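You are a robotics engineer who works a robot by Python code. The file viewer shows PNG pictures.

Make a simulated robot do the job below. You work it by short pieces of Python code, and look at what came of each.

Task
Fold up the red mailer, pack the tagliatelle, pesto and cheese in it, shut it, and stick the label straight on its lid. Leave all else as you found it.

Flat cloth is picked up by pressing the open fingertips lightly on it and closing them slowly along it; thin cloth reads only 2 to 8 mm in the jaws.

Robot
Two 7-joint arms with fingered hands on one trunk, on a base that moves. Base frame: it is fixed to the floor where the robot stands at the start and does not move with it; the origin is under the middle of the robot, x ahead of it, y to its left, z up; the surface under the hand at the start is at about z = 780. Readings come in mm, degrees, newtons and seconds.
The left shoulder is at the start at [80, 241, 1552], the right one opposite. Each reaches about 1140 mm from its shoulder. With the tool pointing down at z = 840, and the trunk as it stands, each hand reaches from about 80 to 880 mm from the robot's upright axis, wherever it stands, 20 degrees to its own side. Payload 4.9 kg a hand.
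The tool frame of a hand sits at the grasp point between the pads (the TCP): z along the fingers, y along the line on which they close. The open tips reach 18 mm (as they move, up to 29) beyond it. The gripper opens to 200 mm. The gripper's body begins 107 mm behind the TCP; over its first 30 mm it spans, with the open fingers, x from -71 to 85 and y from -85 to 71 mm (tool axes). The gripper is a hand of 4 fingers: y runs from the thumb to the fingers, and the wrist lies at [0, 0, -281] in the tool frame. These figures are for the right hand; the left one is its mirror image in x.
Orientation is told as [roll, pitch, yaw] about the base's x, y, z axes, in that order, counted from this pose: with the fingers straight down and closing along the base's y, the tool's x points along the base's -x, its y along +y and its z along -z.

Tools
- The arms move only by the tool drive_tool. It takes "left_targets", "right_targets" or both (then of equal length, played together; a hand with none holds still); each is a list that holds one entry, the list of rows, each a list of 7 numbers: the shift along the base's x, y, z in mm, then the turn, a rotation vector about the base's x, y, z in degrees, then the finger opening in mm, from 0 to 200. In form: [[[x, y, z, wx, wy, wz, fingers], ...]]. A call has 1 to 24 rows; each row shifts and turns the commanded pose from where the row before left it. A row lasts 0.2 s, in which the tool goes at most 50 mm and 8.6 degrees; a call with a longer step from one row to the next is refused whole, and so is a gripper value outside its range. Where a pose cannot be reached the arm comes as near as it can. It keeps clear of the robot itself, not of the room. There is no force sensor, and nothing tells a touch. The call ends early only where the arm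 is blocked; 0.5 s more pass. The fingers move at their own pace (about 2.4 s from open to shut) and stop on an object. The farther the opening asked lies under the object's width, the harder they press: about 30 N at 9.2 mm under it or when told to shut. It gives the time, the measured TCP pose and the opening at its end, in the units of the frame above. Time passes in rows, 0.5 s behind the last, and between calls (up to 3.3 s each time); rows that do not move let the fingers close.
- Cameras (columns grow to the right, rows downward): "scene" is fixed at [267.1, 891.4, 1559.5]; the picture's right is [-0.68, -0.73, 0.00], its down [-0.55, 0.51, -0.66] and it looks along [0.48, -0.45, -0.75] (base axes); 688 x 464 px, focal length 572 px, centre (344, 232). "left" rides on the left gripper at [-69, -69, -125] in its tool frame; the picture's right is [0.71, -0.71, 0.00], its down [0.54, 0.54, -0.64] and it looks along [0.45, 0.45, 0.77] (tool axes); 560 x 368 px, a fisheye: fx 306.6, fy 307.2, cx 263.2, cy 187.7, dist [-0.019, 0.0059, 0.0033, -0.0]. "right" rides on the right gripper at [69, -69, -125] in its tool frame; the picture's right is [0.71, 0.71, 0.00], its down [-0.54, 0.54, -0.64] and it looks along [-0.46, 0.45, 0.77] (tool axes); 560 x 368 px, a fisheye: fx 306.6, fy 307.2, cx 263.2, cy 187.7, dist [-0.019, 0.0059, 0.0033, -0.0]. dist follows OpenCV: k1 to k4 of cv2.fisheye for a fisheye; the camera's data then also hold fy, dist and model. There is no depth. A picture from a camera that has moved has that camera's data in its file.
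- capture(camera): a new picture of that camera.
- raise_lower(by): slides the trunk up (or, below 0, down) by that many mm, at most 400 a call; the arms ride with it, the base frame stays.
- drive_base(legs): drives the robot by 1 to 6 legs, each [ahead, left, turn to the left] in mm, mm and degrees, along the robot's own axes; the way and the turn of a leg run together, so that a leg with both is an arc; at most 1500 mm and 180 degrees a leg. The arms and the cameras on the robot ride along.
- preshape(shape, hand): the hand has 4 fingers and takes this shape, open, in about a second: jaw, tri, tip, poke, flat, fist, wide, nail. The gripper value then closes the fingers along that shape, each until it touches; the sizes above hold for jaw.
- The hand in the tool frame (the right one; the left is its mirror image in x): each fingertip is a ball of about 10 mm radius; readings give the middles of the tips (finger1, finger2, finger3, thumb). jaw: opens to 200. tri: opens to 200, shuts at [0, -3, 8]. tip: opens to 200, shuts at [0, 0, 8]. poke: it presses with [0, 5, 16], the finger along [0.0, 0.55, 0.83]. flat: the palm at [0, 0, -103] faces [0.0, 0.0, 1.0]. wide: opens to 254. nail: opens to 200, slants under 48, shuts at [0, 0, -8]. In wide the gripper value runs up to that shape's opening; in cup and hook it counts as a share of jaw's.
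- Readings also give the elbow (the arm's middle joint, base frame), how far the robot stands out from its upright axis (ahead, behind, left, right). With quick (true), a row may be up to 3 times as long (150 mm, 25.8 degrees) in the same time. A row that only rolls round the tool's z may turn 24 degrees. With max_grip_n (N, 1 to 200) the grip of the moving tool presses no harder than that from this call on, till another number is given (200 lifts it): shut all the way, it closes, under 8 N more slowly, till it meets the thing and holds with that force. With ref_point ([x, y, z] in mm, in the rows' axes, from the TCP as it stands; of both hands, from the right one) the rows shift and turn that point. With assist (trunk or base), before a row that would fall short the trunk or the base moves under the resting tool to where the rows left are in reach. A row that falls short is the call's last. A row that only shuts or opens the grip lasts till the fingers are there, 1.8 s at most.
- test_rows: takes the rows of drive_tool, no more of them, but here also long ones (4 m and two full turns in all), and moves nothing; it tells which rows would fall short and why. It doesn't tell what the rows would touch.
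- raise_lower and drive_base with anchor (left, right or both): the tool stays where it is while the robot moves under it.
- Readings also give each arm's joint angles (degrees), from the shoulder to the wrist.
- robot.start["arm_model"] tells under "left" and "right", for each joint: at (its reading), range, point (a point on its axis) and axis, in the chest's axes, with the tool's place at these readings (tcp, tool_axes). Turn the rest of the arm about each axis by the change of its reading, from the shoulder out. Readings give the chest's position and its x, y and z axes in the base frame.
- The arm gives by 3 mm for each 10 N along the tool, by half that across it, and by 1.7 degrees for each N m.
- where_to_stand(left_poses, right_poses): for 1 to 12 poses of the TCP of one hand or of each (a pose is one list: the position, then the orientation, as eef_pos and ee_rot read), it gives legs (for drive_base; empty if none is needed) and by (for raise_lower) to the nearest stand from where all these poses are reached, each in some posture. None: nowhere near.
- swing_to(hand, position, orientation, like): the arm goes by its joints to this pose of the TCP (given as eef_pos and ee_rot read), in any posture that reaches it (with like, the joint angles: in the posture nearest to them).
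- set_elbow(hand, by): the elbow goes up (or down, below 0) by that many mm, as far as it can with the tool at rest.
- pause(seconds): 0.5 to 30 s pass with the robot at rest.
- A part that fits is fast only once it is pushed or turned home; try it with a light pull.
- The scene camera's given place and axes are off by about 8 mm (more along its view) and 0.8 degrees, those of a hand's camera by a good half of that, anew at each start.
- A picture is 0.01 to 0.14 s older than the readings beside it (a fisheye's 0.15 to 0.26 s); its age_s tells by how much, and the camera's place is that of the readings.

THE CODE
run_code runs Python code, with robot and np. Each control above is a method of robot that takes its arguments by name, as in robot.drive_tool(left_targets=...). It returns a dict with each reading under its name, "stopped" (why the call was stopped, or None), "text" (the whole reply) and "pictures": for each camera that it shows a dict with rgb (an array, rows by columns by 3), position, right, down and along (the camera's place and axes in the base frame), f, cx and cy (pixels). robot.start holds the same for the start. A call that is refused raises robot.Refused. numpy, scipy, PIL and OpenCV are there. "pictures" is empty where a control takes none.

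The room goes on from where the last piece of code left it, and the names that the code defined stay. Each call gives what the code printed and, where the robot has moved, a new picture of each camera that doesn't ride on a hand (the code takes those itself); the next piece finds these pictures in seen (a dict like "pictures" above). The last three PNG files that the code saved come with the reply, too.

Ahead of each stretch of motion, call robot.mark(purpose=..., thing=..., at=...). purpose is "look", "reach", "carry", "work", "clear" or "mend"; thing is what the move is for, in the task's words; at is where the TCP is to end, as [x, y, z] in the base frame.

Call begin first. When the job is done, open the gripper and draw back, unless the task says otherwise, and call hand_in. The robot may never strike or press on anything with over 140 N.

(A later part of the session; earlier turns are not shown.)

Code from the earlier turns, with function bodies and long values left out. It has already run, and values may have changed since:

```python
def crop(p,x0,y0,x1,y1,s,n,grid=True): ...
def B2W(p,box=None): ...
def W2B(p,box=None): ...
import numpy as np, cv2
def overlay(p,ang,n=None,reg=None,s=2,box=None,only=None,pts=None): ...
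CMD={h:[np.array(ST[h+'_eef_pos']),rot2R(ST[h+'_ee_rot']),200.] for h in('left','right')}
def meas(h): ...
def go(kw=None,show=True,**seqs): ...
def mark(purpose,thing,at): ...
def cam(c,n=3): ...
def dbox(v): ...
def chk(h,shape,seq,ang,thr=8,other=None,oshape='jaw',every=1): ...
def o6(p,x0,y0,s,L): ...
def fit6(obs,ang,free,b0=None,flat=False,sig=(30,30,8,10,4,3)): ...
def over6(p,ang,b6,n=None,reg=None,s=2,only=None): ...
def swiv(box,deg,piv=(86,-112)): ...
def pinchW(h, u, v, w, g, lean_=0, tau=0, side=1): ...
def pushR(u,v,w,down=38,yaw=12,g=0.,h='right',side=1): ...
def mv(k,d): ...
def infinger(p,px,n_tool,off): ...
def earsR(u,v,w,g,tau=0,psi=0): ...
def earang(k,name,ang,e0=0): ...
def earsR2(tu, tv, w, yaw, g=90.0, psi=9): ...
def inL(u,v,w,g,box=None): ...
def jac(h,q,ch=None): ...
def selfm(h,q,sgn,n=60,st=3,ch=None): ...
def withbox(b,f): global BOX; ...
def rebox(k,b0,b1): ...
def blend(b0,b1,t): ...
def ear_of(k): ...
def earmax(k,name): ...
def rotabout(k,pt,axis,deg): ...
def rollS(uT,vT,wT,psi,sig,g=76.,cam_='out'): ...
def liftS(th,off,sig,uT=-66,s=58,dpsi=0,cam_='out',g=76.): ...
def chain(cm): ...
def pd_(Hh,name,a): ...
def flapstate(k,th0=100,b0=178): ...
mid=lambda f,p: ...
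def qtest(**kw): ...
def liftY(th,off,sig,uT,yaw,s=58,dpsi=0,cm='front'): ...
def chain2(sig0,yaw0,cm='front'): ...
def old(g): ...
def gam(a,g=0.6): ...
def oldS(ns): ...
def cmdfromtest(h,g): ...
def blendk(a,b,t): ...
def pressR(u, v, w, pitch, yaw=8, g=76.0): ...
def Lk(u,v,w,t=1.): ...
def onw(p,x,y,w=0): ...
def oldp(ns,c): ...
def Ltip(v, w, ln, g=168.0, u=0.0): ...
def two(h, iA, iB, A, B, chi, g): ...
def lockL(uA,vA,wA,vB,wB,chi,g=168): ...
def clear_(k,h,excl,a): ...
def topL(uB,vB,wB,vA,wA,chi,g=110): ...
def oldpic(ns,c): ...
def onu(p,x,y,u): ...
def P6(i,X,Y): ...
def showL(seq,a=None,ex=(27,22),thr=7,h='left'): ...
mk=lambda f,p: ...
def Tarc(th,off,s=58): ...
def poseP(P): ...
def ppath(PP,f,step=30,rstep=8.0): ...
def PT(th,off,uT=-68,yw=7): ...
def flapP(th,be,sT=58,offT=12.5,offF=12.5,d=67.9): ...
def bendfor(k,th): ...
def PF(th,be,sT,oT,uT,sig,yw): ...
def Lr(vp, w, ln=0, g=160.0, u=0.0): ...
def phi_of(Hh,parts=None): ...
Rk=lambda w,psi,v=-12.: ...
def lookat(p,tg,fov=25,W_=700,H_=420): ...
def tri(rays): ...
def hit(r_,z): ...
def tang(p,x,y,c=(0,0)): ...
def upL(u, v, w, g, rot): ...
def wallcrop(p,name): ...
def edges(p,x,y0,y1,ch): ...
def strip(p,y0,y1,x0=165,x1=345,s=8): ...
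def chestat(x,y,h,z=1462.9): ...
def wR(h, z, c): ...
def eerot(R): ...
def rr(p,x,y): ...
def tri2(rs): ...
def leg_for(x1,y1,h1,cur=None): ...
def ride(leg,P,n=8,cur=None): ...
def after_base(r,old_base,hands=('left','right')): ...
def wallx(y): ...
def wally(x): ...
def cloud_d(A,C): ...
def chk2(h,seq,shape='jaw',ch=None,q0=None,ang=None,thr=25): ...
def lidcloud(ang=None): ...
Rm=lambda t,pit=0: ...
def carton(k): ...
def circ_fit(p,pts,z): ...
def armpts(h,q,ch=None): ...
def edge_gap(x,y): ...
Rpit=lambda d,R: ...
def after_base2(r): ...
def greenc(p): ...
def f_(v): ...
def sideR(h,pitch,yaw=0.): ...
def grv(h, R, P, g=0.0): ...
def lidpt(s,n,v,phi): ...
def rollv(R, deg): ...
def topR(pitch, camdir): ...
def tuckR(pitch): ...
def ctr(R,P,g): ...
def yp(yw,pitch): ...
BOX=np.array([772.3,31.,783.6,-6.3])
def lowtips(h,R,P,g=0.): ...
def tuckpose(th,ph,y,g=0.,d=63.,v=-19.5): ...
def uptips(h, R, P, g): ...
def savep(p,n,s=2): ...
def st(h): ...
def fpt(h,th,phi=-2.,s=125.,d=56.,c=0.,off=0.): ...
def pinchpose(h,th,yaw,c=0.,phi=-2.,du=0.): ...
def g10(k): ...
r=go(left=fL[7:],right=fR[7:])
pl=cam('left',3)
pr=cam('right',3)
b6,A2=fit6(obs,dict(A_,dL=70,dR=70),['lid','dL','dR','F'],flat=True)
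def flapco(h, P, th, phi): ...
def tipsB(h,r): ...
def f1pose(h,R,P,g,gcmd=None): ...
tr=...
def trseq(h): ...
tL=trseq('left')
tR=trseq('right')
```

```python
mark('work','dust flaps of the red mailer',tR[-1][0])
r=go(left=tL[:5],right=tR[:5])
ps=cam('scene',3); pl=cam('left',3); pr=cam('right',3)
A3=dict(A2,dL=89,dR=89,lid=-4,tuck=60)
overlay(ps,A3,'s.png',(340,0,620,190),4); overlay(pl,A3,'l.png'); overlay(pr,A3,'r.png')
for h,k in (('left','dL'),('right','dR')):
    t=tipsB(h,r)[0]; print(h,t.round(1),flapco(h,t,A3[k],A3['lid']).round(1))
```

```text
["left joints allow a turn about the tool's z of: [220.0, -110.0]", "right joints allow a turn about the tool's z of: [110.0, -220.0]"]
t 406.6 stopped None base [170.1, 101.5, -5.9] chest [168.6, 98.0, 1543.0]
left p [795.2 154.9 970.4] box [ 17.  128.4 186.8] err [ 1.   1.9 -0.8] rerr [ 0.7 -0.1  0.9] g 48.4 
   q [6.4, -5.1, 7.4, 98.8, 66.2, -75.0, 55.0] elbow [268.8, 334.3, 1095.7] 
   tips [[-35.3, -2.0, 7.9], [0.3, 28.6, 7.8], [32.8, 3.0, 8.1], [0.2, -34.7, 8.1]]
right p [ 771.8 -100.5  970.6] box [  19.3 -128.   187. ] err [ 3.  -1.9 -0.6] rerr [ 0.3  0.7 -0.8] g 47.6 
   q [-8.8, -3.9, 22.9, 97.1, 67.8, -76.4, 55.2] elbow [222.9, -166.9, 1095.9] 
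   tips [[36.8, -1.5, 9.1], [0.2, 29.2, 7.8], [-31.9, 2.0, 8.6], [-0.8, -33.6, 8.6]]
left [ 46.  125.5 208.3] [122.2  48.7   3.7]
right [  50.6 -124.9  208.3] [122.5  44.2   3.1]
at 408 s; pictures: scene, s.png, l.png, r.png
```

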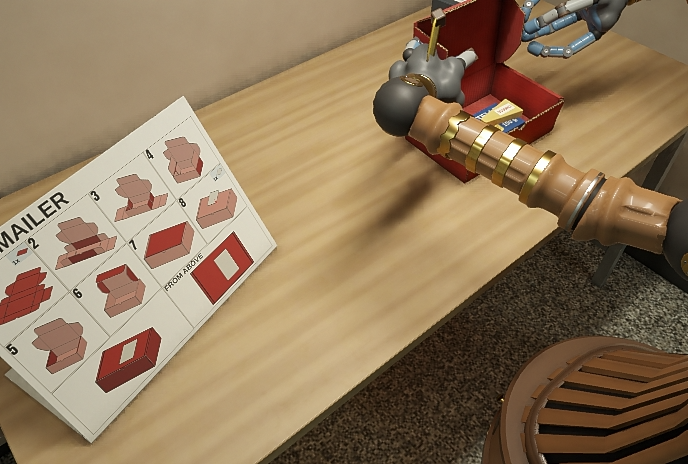

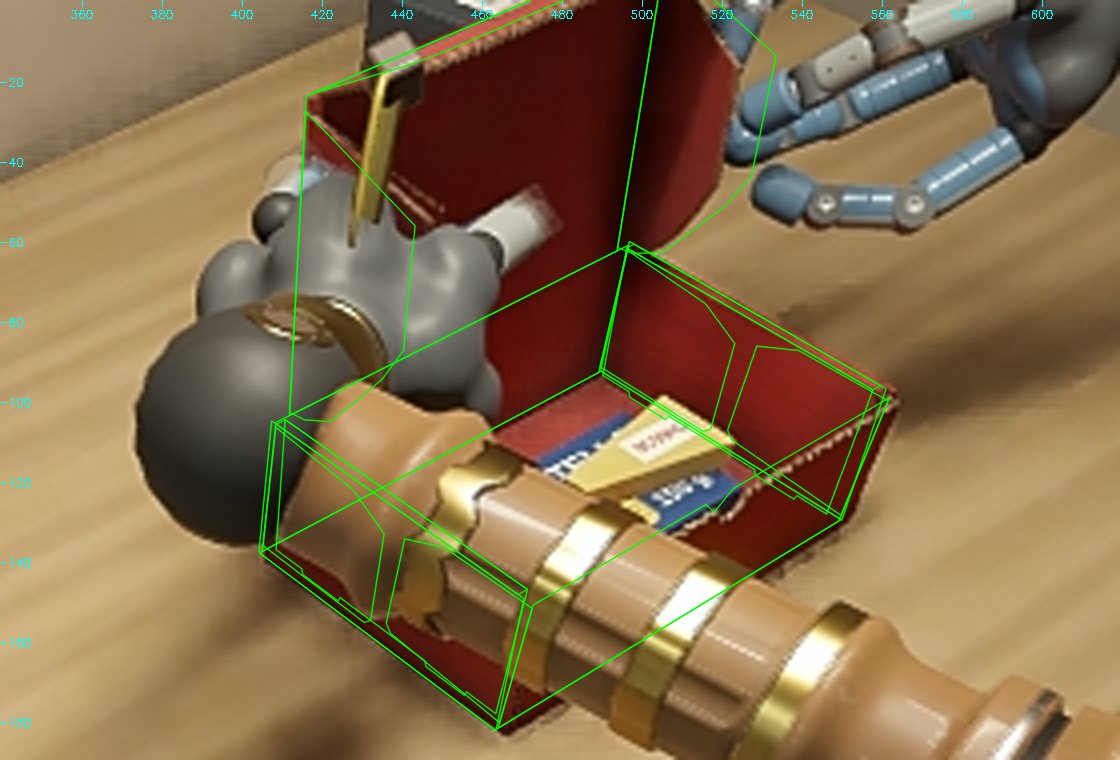

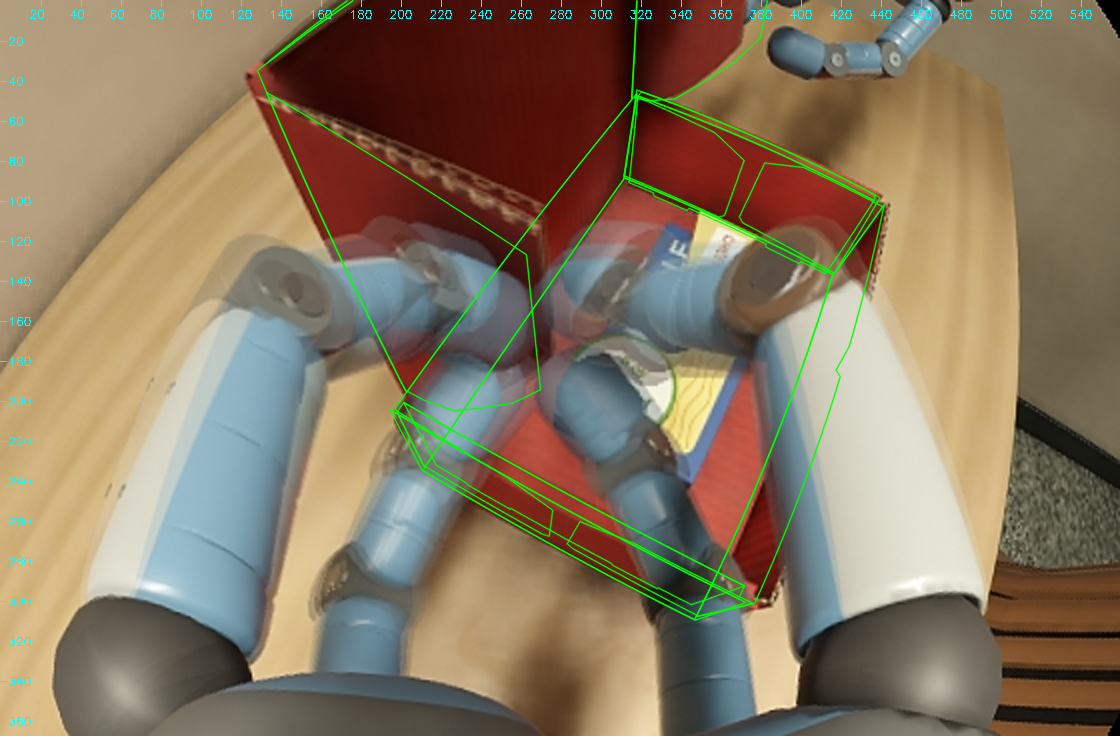

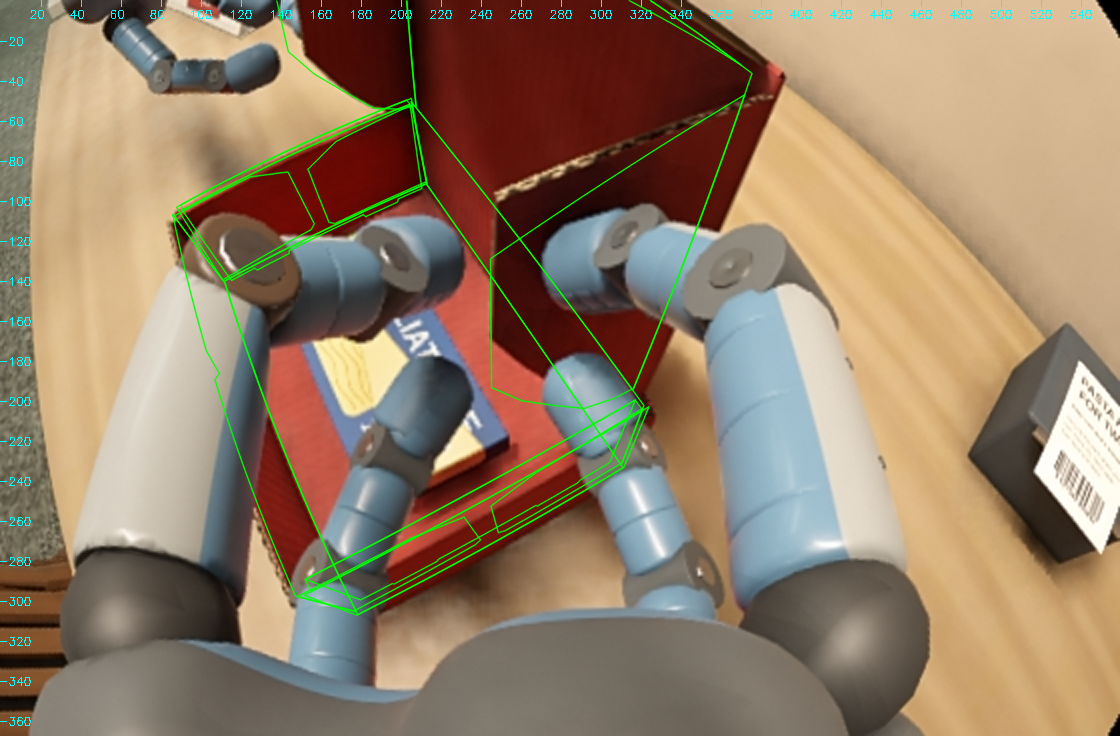

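```python
ps=cam('scene',3); pl=cam('left',3); pr=cam('right',3)
r=robot.capture(camera='right')
print(r['time_s'],r['left_gripper_width'],r['right_gripper_width'],r['left_fingertips'],r['right_fingertips'],r['left_eef_pos'],r['right_eef_pos'])
crop(pl,110,0,460,320,3,'l.png'); crop(pr,70,0,420,320,3,'r.png'); crop(ps,380,0,580,190,6,'s.png')
```

```text
Traceback (most recent call last):
  File "code310", line 3, in <module>
    print(r['time_s'],r['left_gripper_width'],r['right_gripper_width'],r['left_fingertips'],r['right_fingertips'],r['left_eef_pos'],r['right_eef_pos'])
          ~^^^^^^^^^^
KeyError: 'time_s'
at 408 s; pictures: none, as the robot has not moved
```

```python
print(r.keys(), r['text'][:600])
crop(pl,110,0,460,320,3,'l.png'); crop(pr,70,0,420,320,3,'r.png'); crop(ps,380,0,580,190,6,'s.png')
```

```text
dict_keys(['stopped', 'text', 'taken', 'pictures']) taken
at 408 s; pictures: l.png, r.png, s.png
```

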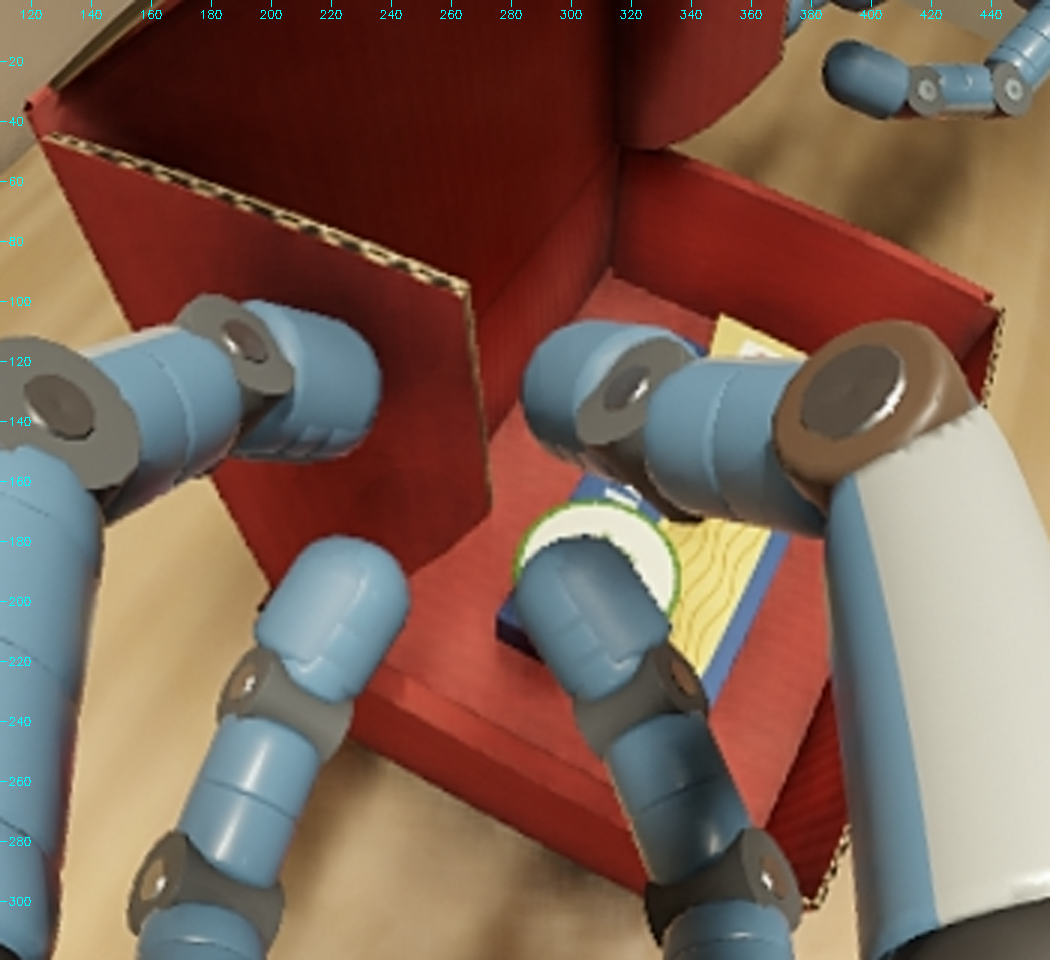

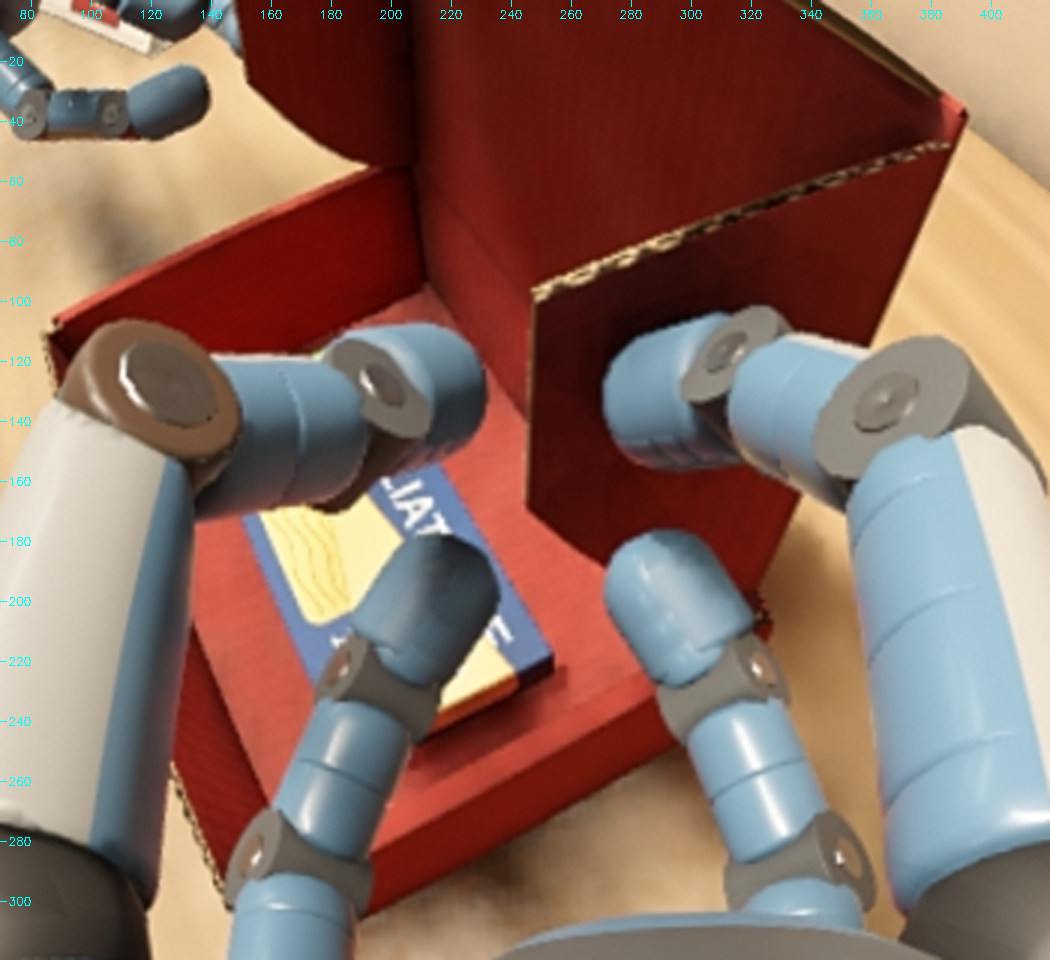

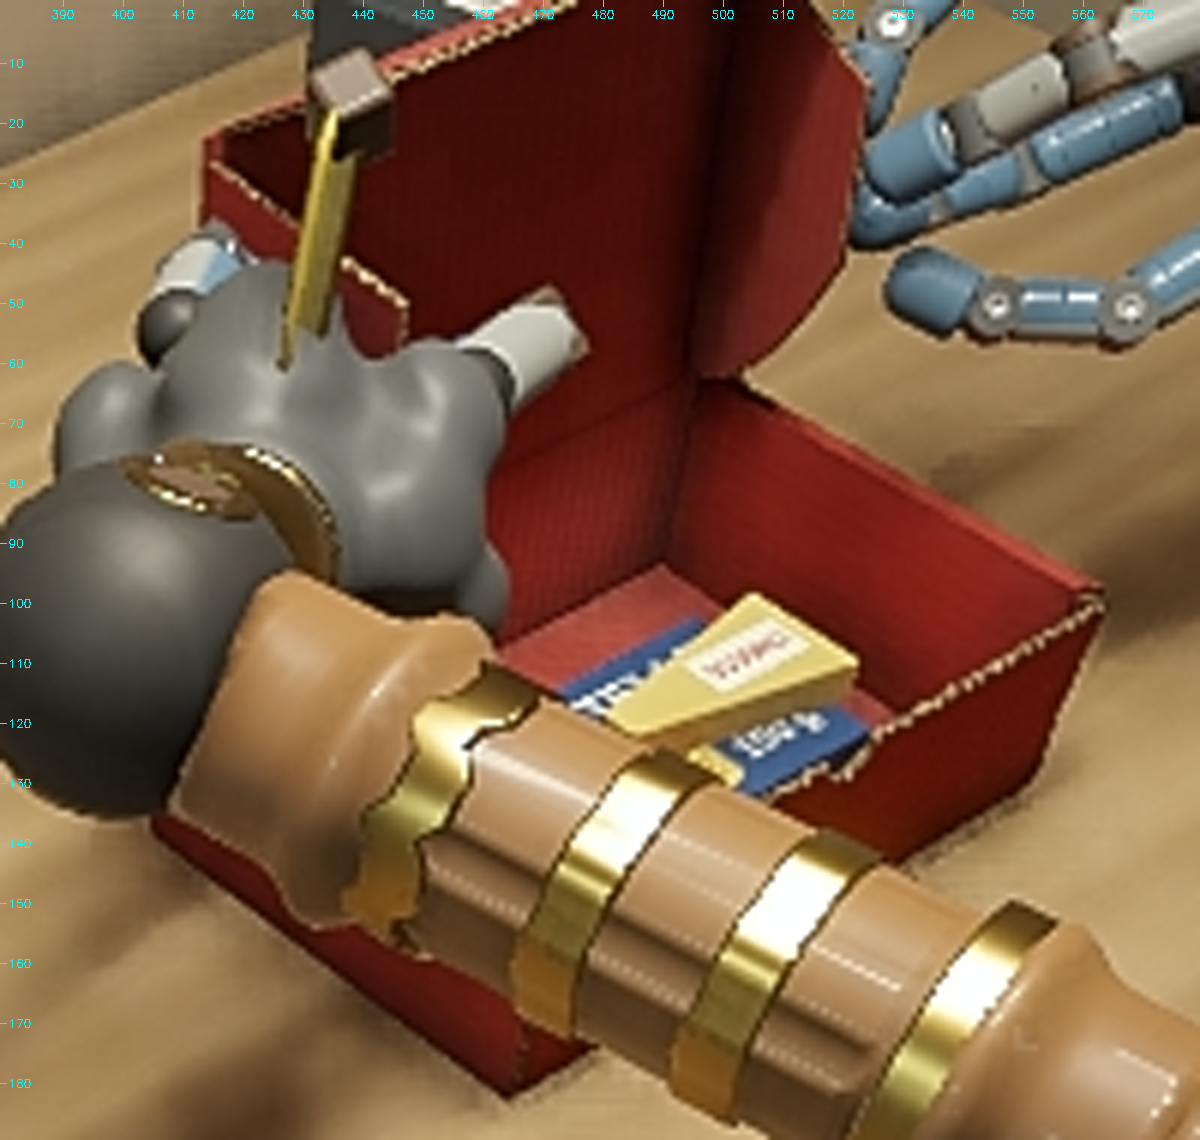

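```python
obs=o6(pl,110,0,3,[('lid',(337,121,0),30,105),('dL',(330,121,0),48,137),('dL',(304,195,0),468,290),('dL',(241,195,0),488,517),('dR',(241,-195,0),783,57),('floor',(86,-124.5,0),611,273),('F',(-168,-130,0),1001,312),('lid',(169,-121,0),620,148)])
obs+=o6(pr,70,0,3,[('lid',(337,-121,0),965,113),('dR',(330,-121,0),948,146),('dR',(304,-195,0),533,295),('dR',(241,-195,0),527,505),('dL',(241,195,0),247,77),('floor',(86,124.5,0),428,285),('F',(-168,130,0),47,330),('lid',(169,121,0),413,162)])
obs+=o6(ps,380,0,6,[('lid',(337,121,0),206,140),('floor',(86,-124.5,0),664,566),('F',(-168,-130,0),1102,602),('floor',(86,132,0),152,830),('floor',(-87,132,0),512,1099),('floor',(-87,-132,0),1035,778),('dL',(304,195,0),407,303),('dR',(304,-195,0),867,85),('dR',(241,-195,0),845,263)])
b6,A3=fit6(obs,dict(A2,dL=98,dR=98),['lid','dL','dR','F'],flat=True)
BOX[:]=b6[:4]
for h,k in (('left','dL'),('right','dR')):
    mx=1 if h=='right' else -1
    p,R=meas(h); t=W2B(p+R@np.array([mx*29.5,0,8.3])); tc=W2B(CMD[h][0]+CMD[h][1]@np.array([mx*29.5,0,8.3]))
    print(h,t.round(1),flapco(h,t,A3[k],A3['lid']).round(1),'cmd',tc.round(1),flapco(h,tc,A3[k],A3['lid']).round(1))
over6(pl,A3,b6,'l.png',(110,0,460,320),3); over6(pr,A3,b6,'r.png',(70,0,420,320),3)
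```

```text
b6 [764.77  26.76 783.6   -5.47   0.     0.  ] sd [0.78 0.45 9.6  0.2  4.8  3.6 ] {'lid': (-7.3, 0.3), 'dL': (97.9, 0.7), 'dR': (102.0, 0.7), 'F': (84.8, 1.1)} res [3.2 3.1 2.7 2.5 1.3 3.1 1.9 0.5 2.4 2.2 1.5 3.1 3.  2.1 1.7 0.6 1.2 2.4 0.9 0.5 0.7 1.3 1.7 1.9 0.4]
left [ 43.9 127.5 203. ] [113.7  55.6  14.3] cmd [ 43.1 125.3 203.9] [114.4  56.8  12.2]
right [  45.2 -123.6  202.9] [113.8  53.9  14.1] cmd [  41.8 -121.5  203.9] [114.3  57.8  12.8]
at 408 s; pictures: l.png, r.png
```

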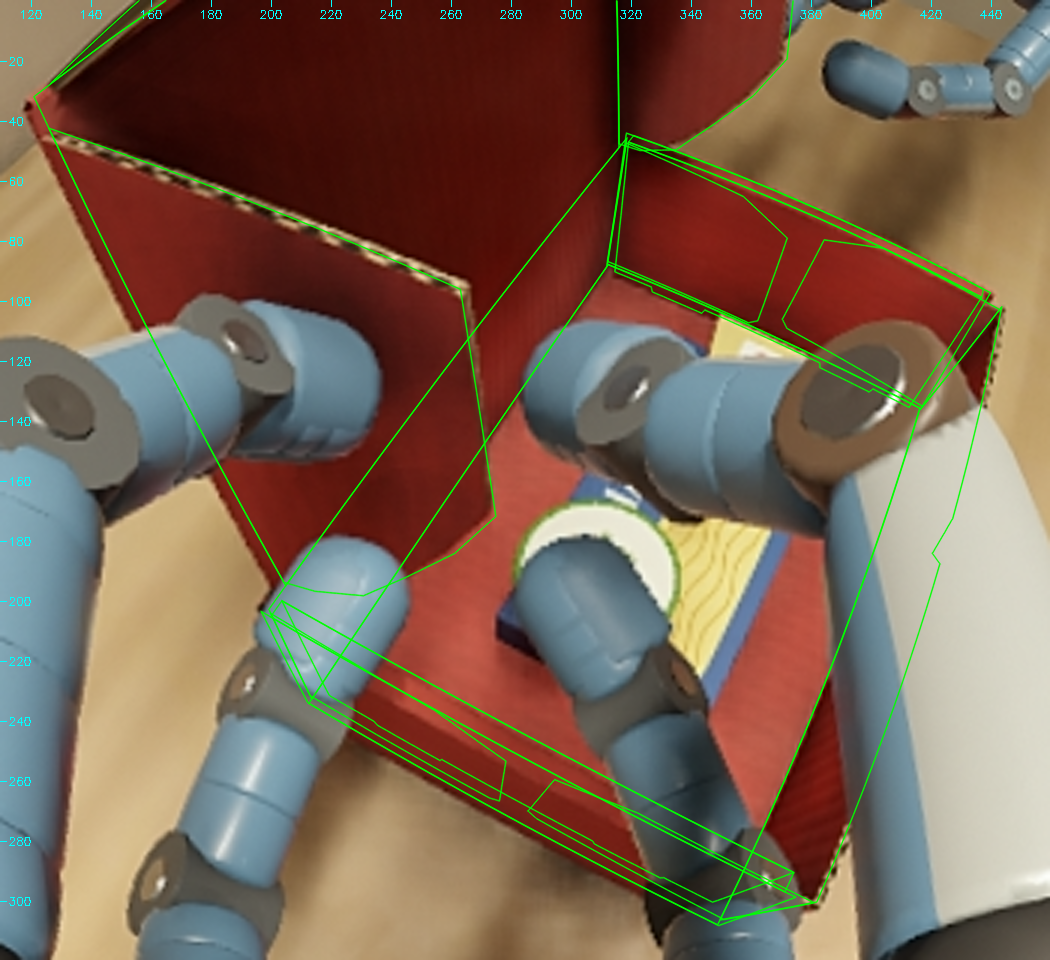

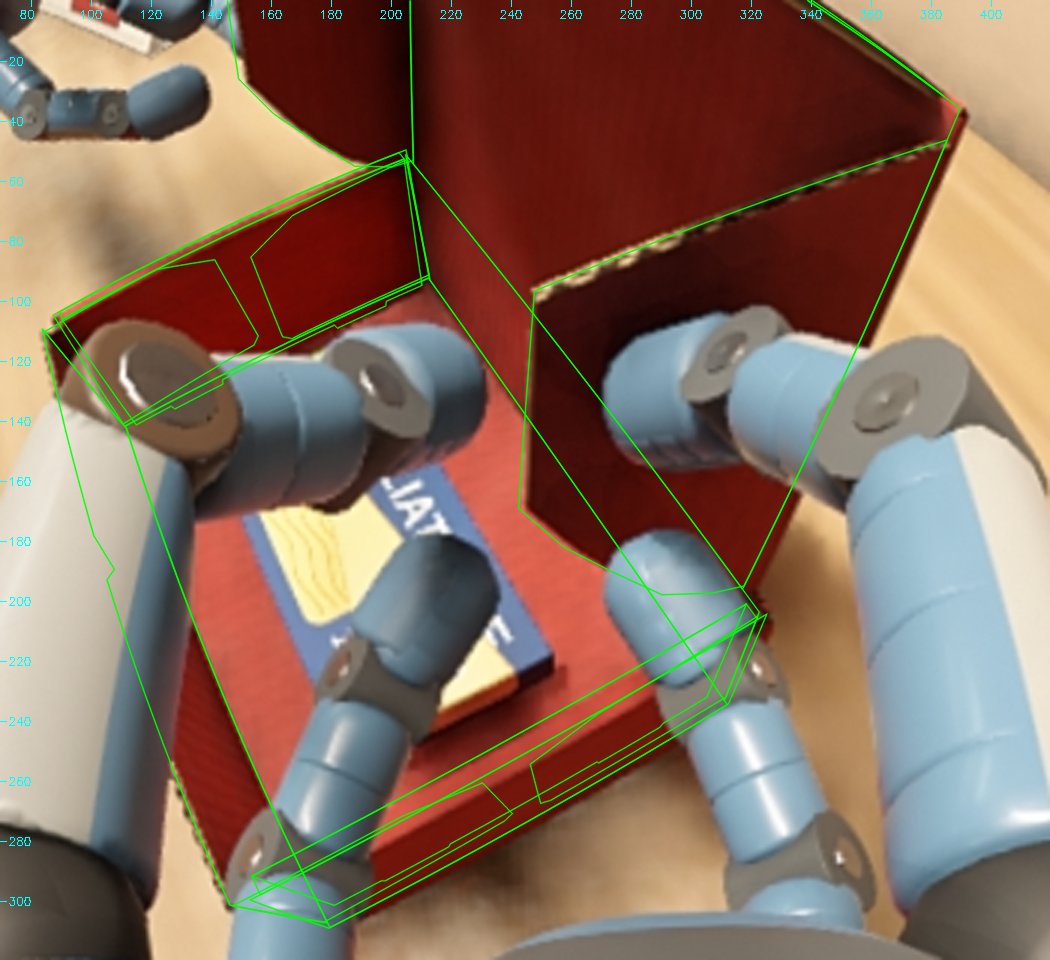

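```python
# phi, yaw, pitch, g, s, n, vcmd
sw=[(-5,27,22,49,114.3,56.3,124.5),(-1,22,22,58,114.2,55.3,125.5),(4,17,22,58,114,54.3,126.3),(10,13,23,58,113.8,53.6,126.5),(16,10,24,58,113.6,53,126.5),(22,8,25,58,113.4,52.6,126.8),(27,7,26,58,113.2,52.4,127.2),(33,6,28,58,113,52.2,127.6),(39,6,30,58,112.8,52.2,128),(44,6,32,58,112.6,52.2,128),(48,6,34,58,112.4,52.2,128),(50,6,35,58,112.3,52.2,128)]
def swseq(h,sw):
    sg=1 if h=='left' else -1; o=[]
    for i,(ph,y,pi,g,s,n,v) in enumerate(sw):
        dv=1.9*max(0,1-(i+1)/3)
        o.append(f1pose(h,sideR(h,pi,y),lidpt(s,n,sg*v+dv,ph),g))
    return o
wL=swseq('left',sw); wRr=swseq('right',sw)
for h,seq in (('left',wL),('right',wRr)):
    sg=1 if h=='left' else -1
    print(h,W2B(CMD[h][0]).round(1))
    chk(h,'jaw',[[k[0]+dbox((0,sg*2,0)),k[1],k[2]] for k in seq],lambda i:dict(A3,dL=95,dR=95,lid=sw[i][0],tuck=60),thr=25)
print(qtest(left=wL,right=wRr))
chk2('right',wRr[::3]+wRr[-1:],ang=A3,thr=0); chk2('left',wL[::3]+wL[-1:],ang=A3,thr=0)
```

```text
left [ 17.2 128.4 187.6]
0 [ 10. 132. 182.] 49 {'dL': (-0.7, 7)} tab 143 11 
1 [  0. 135. 176.] 58 {'dL': (-0.4, 7)} tab 134 11 
2 [ -8. 137. 170.] 58 {'dL': (-0.3, 7)} tab 129 11 
3 [-18. 140. 164.] 58 {'dL': (-0.1, 7)} tab 122 11 
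4 [-27. 142. 156.] 58 {'dL': (-0.2, 7)} tab 115 11 
5 [-35. 144. 147.] 58 {'dL': (0.1, 7), 'sL': (24.4, 27)} tab 107 11 
6 [-42. 145. 139.] 58 {'eFL': (23.0, 27), 'dL': (0.5, 7), 'oL': (18.7, 27), 'sL': (18.2, 27), 'iL': (23.3, 27)} tab 99 11 
7 [-49. 147. 129.] 58 {'F': (21.6, 27), 'lid': (25.0, 1), 'eFL': (16.7, 27), 'dL': (0.8, 7), 'oL': (12.4, 27), 'sL': (12.5, 27), 'iL': (19.0, 27)} tab 90 11 
8 [-55. 148. 118.] 58 {'F': (14.9, 27), 'lid': (23.7, 1), 'eFL': (11.9, 27), 'dL': (1.2, 7), 'oL': (8.5, 27), 'sL': (9.3, 27), 'iL': (16.6, 27)} tab 80 11 
9 [-59. 149. 109.] 58 {'F': (13.3, 27), 'lid': (22.5, 1), 'eFL': (11.2, 27), 'dL': (1.2, 7), 'oL': (9.2, 27), 'sL': (11.2, 27), 'iL': (18.0, 27)} tab 72 11 
10 [-62. 149. 101.] 58 {'F': (14.2, 27), 'lid': (21.3, 1), 'tuck': (22.7, 31), 'eFL': (12.8, 27), 'dL': (1.2, 7), 'oL': (11.1, 27), 'sL': (15.7, 27), 'iL': (20.2, 27)} tab 66 11 
11 [-63. 150.  97.] 58 {'F': (14.8, 27), 'lid': (20.5, 1), 'tuck': (20.2, 31), 'eFL': (13.5, 27), 'dL': (1.2, 7), 'oL': (12.1, 27), 'sL': (18.4, 27), 'iL': (20.6, 7)} tab 62 11 
right [  16.  -124.4  187.6]
0 [  10. -129.  182.] 49 {'dR': (-3.2, 7)} tab 143 11 
1 [   0. -133.  176.] 58 {'dR': (-1.6, 7)} tab 134 11 
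2 [  -8. -137.  170.] 58 {'dR': (-0.3, 7)} tab 129 11 
3 [ -18. -140.  164.] 58 {'dR': (-0.1, 7)} tab 122 11 
4 [ -27. -142.  156.] 58 {'dR': (-0.2, 7)} tab 115 11 
5 [ -35. -144.  147.] 58 {'dR': (0.1, 7), 'sR': (24.4, 27)} tab 107 11 
6 [ -42. -145.  139.] 58 {'eFR': (23.0, 27), 'dR': (0.5, 7), 'oR': (18.7, 27), 'sR': (18.2, 27), 'iR': (23.3, 27)} tab 99 11 
7 [ -49. -147.  129.] 58 {'F': (21.6, 27), 'lid': (25.0, 1), 'eFR': (16.7, 27), 'dR': (0.8, 7), 'oR': (12.4, 27), 'sR': (12.5, 27), 'iR': (19.0, 27)} tab 90 11 
8 [ -55. -148.  118.] 58 {'F': (14.9, 27), 'lid': (23.7, 1), 'eFR': (11.9, 27), 'dR': (1.2, 7), 'oR': (8.5, 27), 'sR': (9.3, 27), 'iR': (16.6, 27)} tab 80 11 
9 [ -59. -149.  109.] 58 {'F': (13.3, 27), 'lid': (22.5, 1), 'eFR': (11.2, 27), 'dR': (1.2, 7), 'oR': (9.2, 27), 'sR': (11.2, 27), 'iR': (18.0, 27)} tab 72 11 
10 [ -62. -149.  101.] 58 {'F': (14.2, 27), 'lid': (21.3, 1), 'tuck': (22.7, 31), 'eFR': (12.8, 27), 'dR': (1.2, 7), 'oR': (11.1, 27), 'sR': (15.7, 27), 'iR': (20.2, 27)} tab 66 11 
11 [ -63. -150.   97.] 58 {'F': (14.8, 27), 'lid': (20.5, 1), 'tuck': (20.2, 31), 'eFR': (13.5, 27), 'dR': (1.2, 7), 'oR': (12.1, 27), 'sR': (18.4, 27), 'iR': (20.6, 7)} tab 62 11 
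OK
0 [ 763. -101.  966.] 49 q [-8, -2, 24, 94, 68, -81, 51, 0] card h/a 634 778 lid a 144 wall 407 183 tab 143 {}
1 [ 734. -109.  947.] 58 q [-6, 4, 27, 86, 65, -98, 41, 0] card h/a 646 796 lid a 160 wall 427 151 tab 122 {}
2 [ 709. -112.  923.] 58 q [-5, 5, 27, 84, 61, -103, 36, 0] card h/a 650 797 lid a 166 wall 447 147 tab 99 {}
3 [ 692. -114.  892.] 58 q [-6, 3, 26, 85, 56, -101, 35, 0] card h/a 646 790 lid a 168 wall 463 158 tab 72 {}
4 [ 688. -114.  881.] 58 q [-6, 2, 25, 86, 53, -100, 36, 0] card h/a 644 786 lid a 166 wall 467 165 tab 62 {}
0 [788. 155. 966.] 49 q [7, -3, 8, 96, 67, -79, 52, 0] card h/a 246 250 lid a 141 wall 400 687 tab 143 {}
1 [760. 166. 947.] 58 q [8, 2, 10, 88, 67, -94, 43, 0] card h/a 202 206 lid a 155 wall 418 698 tab 122 {}
2 [737. 173. 923.] 58 q [8, 3, 10, 86, 63, -99, 39, 0] card h/a 192 196 lid a 161 wall 434 705 tab 99 {}
3 [720. 178. 892.] 58 q [8, 1, 10, 87, 57, -98, 38, 0] card h/a 204 208 lid a 163 wall 449 707 tab 72 {}
4 [716. 180. 881.] 58 q [7, 0, 9, 88, 54, -97, 38, 0] card h/a 211 215 lid a 161 wall 453 707 tab 62 {}
at 408 s; pictures: scene
```

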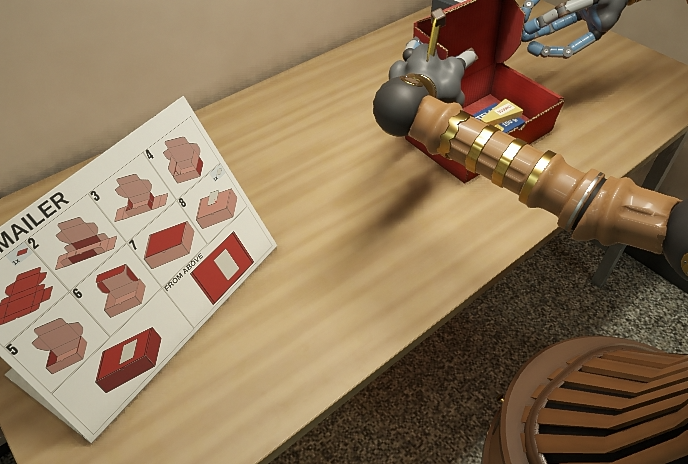

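```python
sw[0]=(-5,27,22,53,114.3,56.3,124.5)
wL=swseq('left',sw); wRr=swseq('right',sw); wL[0][2]=58.; wRr[0][2]=58.
mark('work','lid of the red mailer',wRr[-1][0])
assert qtest(left=wL[:7],right=wRr[:7])=='OK'
r=go(left=wL[:7],right=wRr[:7],kw=dict(max_grip_n=35))
ps=cam('scene',2); pl=cam('left',2); pr=cam('right',2)
A4=dict(A3,dL=95,dR=95,lid=27,tuck=60)
overlay(ps,A4,'s.png',(340,0,620,190),4); overlay(pl,A4,'l.png'); overlay(pr,A4,'r.png')
for h,k in (('left','dL'),('right','dR')):
    t=tipsB(h,r)[0]; print(h,t.round(1),flapco(h,t,A4[k],A4['lid']).round(1))
```

```text
["left joints allow a turn about the tool's z of: [210.0, -130.0]", "right joints allow a turn about the tool's z of: [130.0, -210.0]"]
t 410.1 stopped None base [169.8, 101.5, -5.8] chest [167.5, 97.2, 1543.6]
left p [736.8 174.1 922.2] box [-41.9 144.  138.6] err [ 0.   0.8 -0.3] rerr [ 0.4 -0.5  0.5] g 57.9 
   q [8.4, 1.7, 9.9, 87.1, 62.9, -98.3, 38.8] elbow [323.5, 338.4, 1098.3] 
   tips [[-38.1, 0.1, 7.9], [0.1, 38.5, 8.6], [38.0, 0.0, 8.0], [-0.3, -39.0, 8.1]]
right p [ 710.6 -114.5  923.4] box [ -40.5 -145.8  139.8] err [ 1.1 -2.7  0.9] rerr [-0.1  0.5 -0.2] g 57.9 
   q [-4.3, 4.3, 25.8, 84.7, 60.8, -102.8, 37.4] elbow [287.7, -170.5, 1099.5] 
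   tips [[39.3, 0.4, 9.3], [0.2, 38.1, 8.2], [-37.5, -0.1, 8.5], [0.0, -39.3, 8.5]]
left [-12.8 128.7 159.4] [113.   52.5  12.3]
right [  -9.9 -129.   160.1] [112.2  49.5  12.3]
at 410 s; pictures: scene, s.png, l.png, r.png
```

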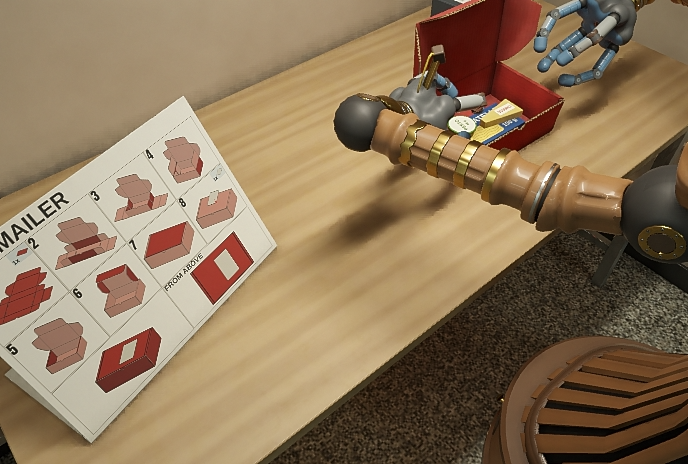

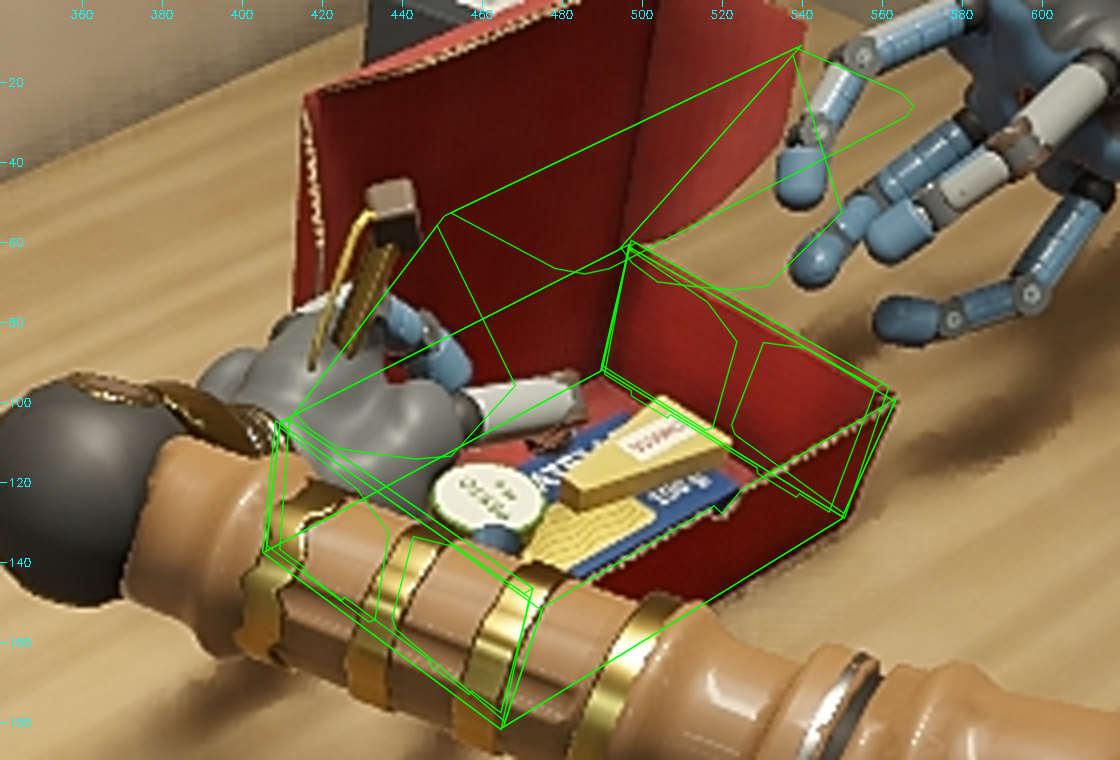

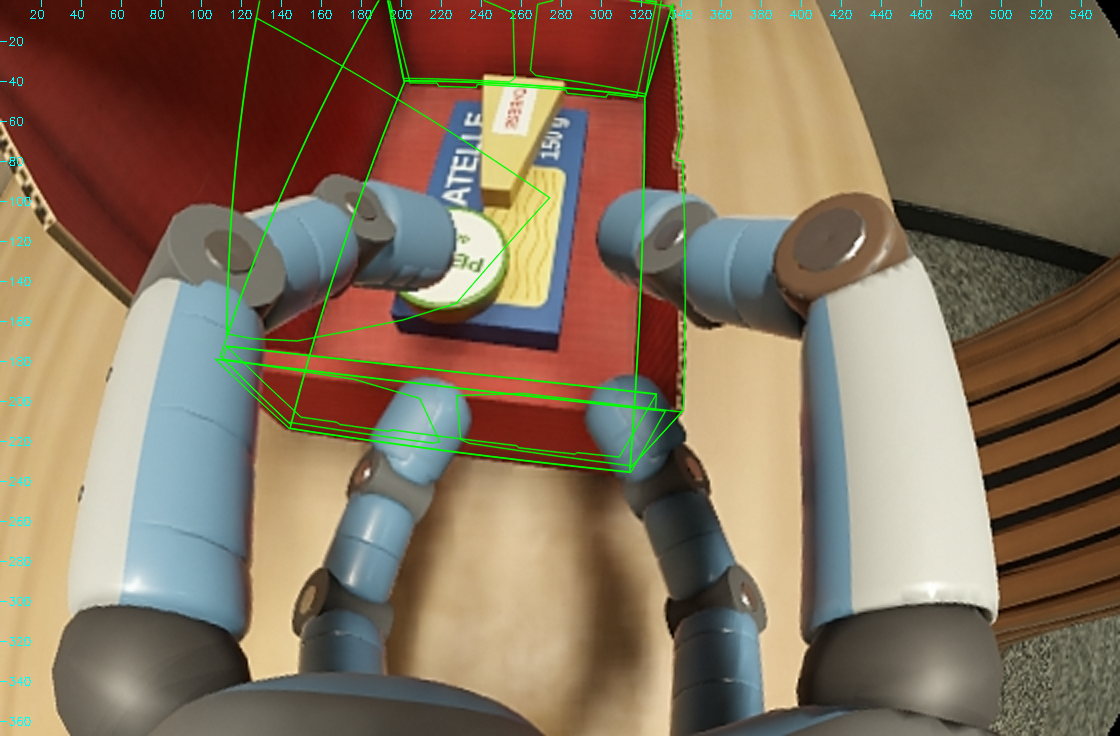

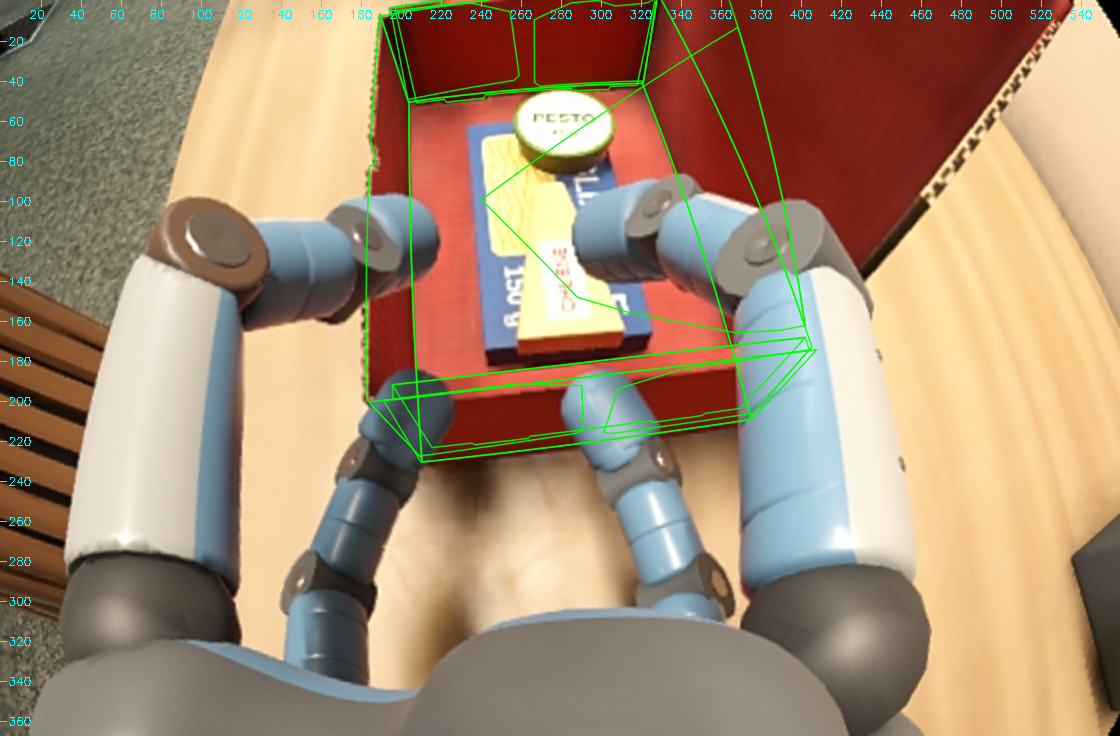

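```python
ps=cam('scene',4); pl=cam('left',3); pr=cam('right',3)
A5=dict(A3,dL=52,dR=52,lid=-2,tuck=60)
overlay(ps,A5,'s.png',(380,0,580,190),6); overlay(pl,A5,'l.png'); overlay(pr,A5,'r.png')
```

```text
at 410 s; pictures: s.png, l.png, r.png
```

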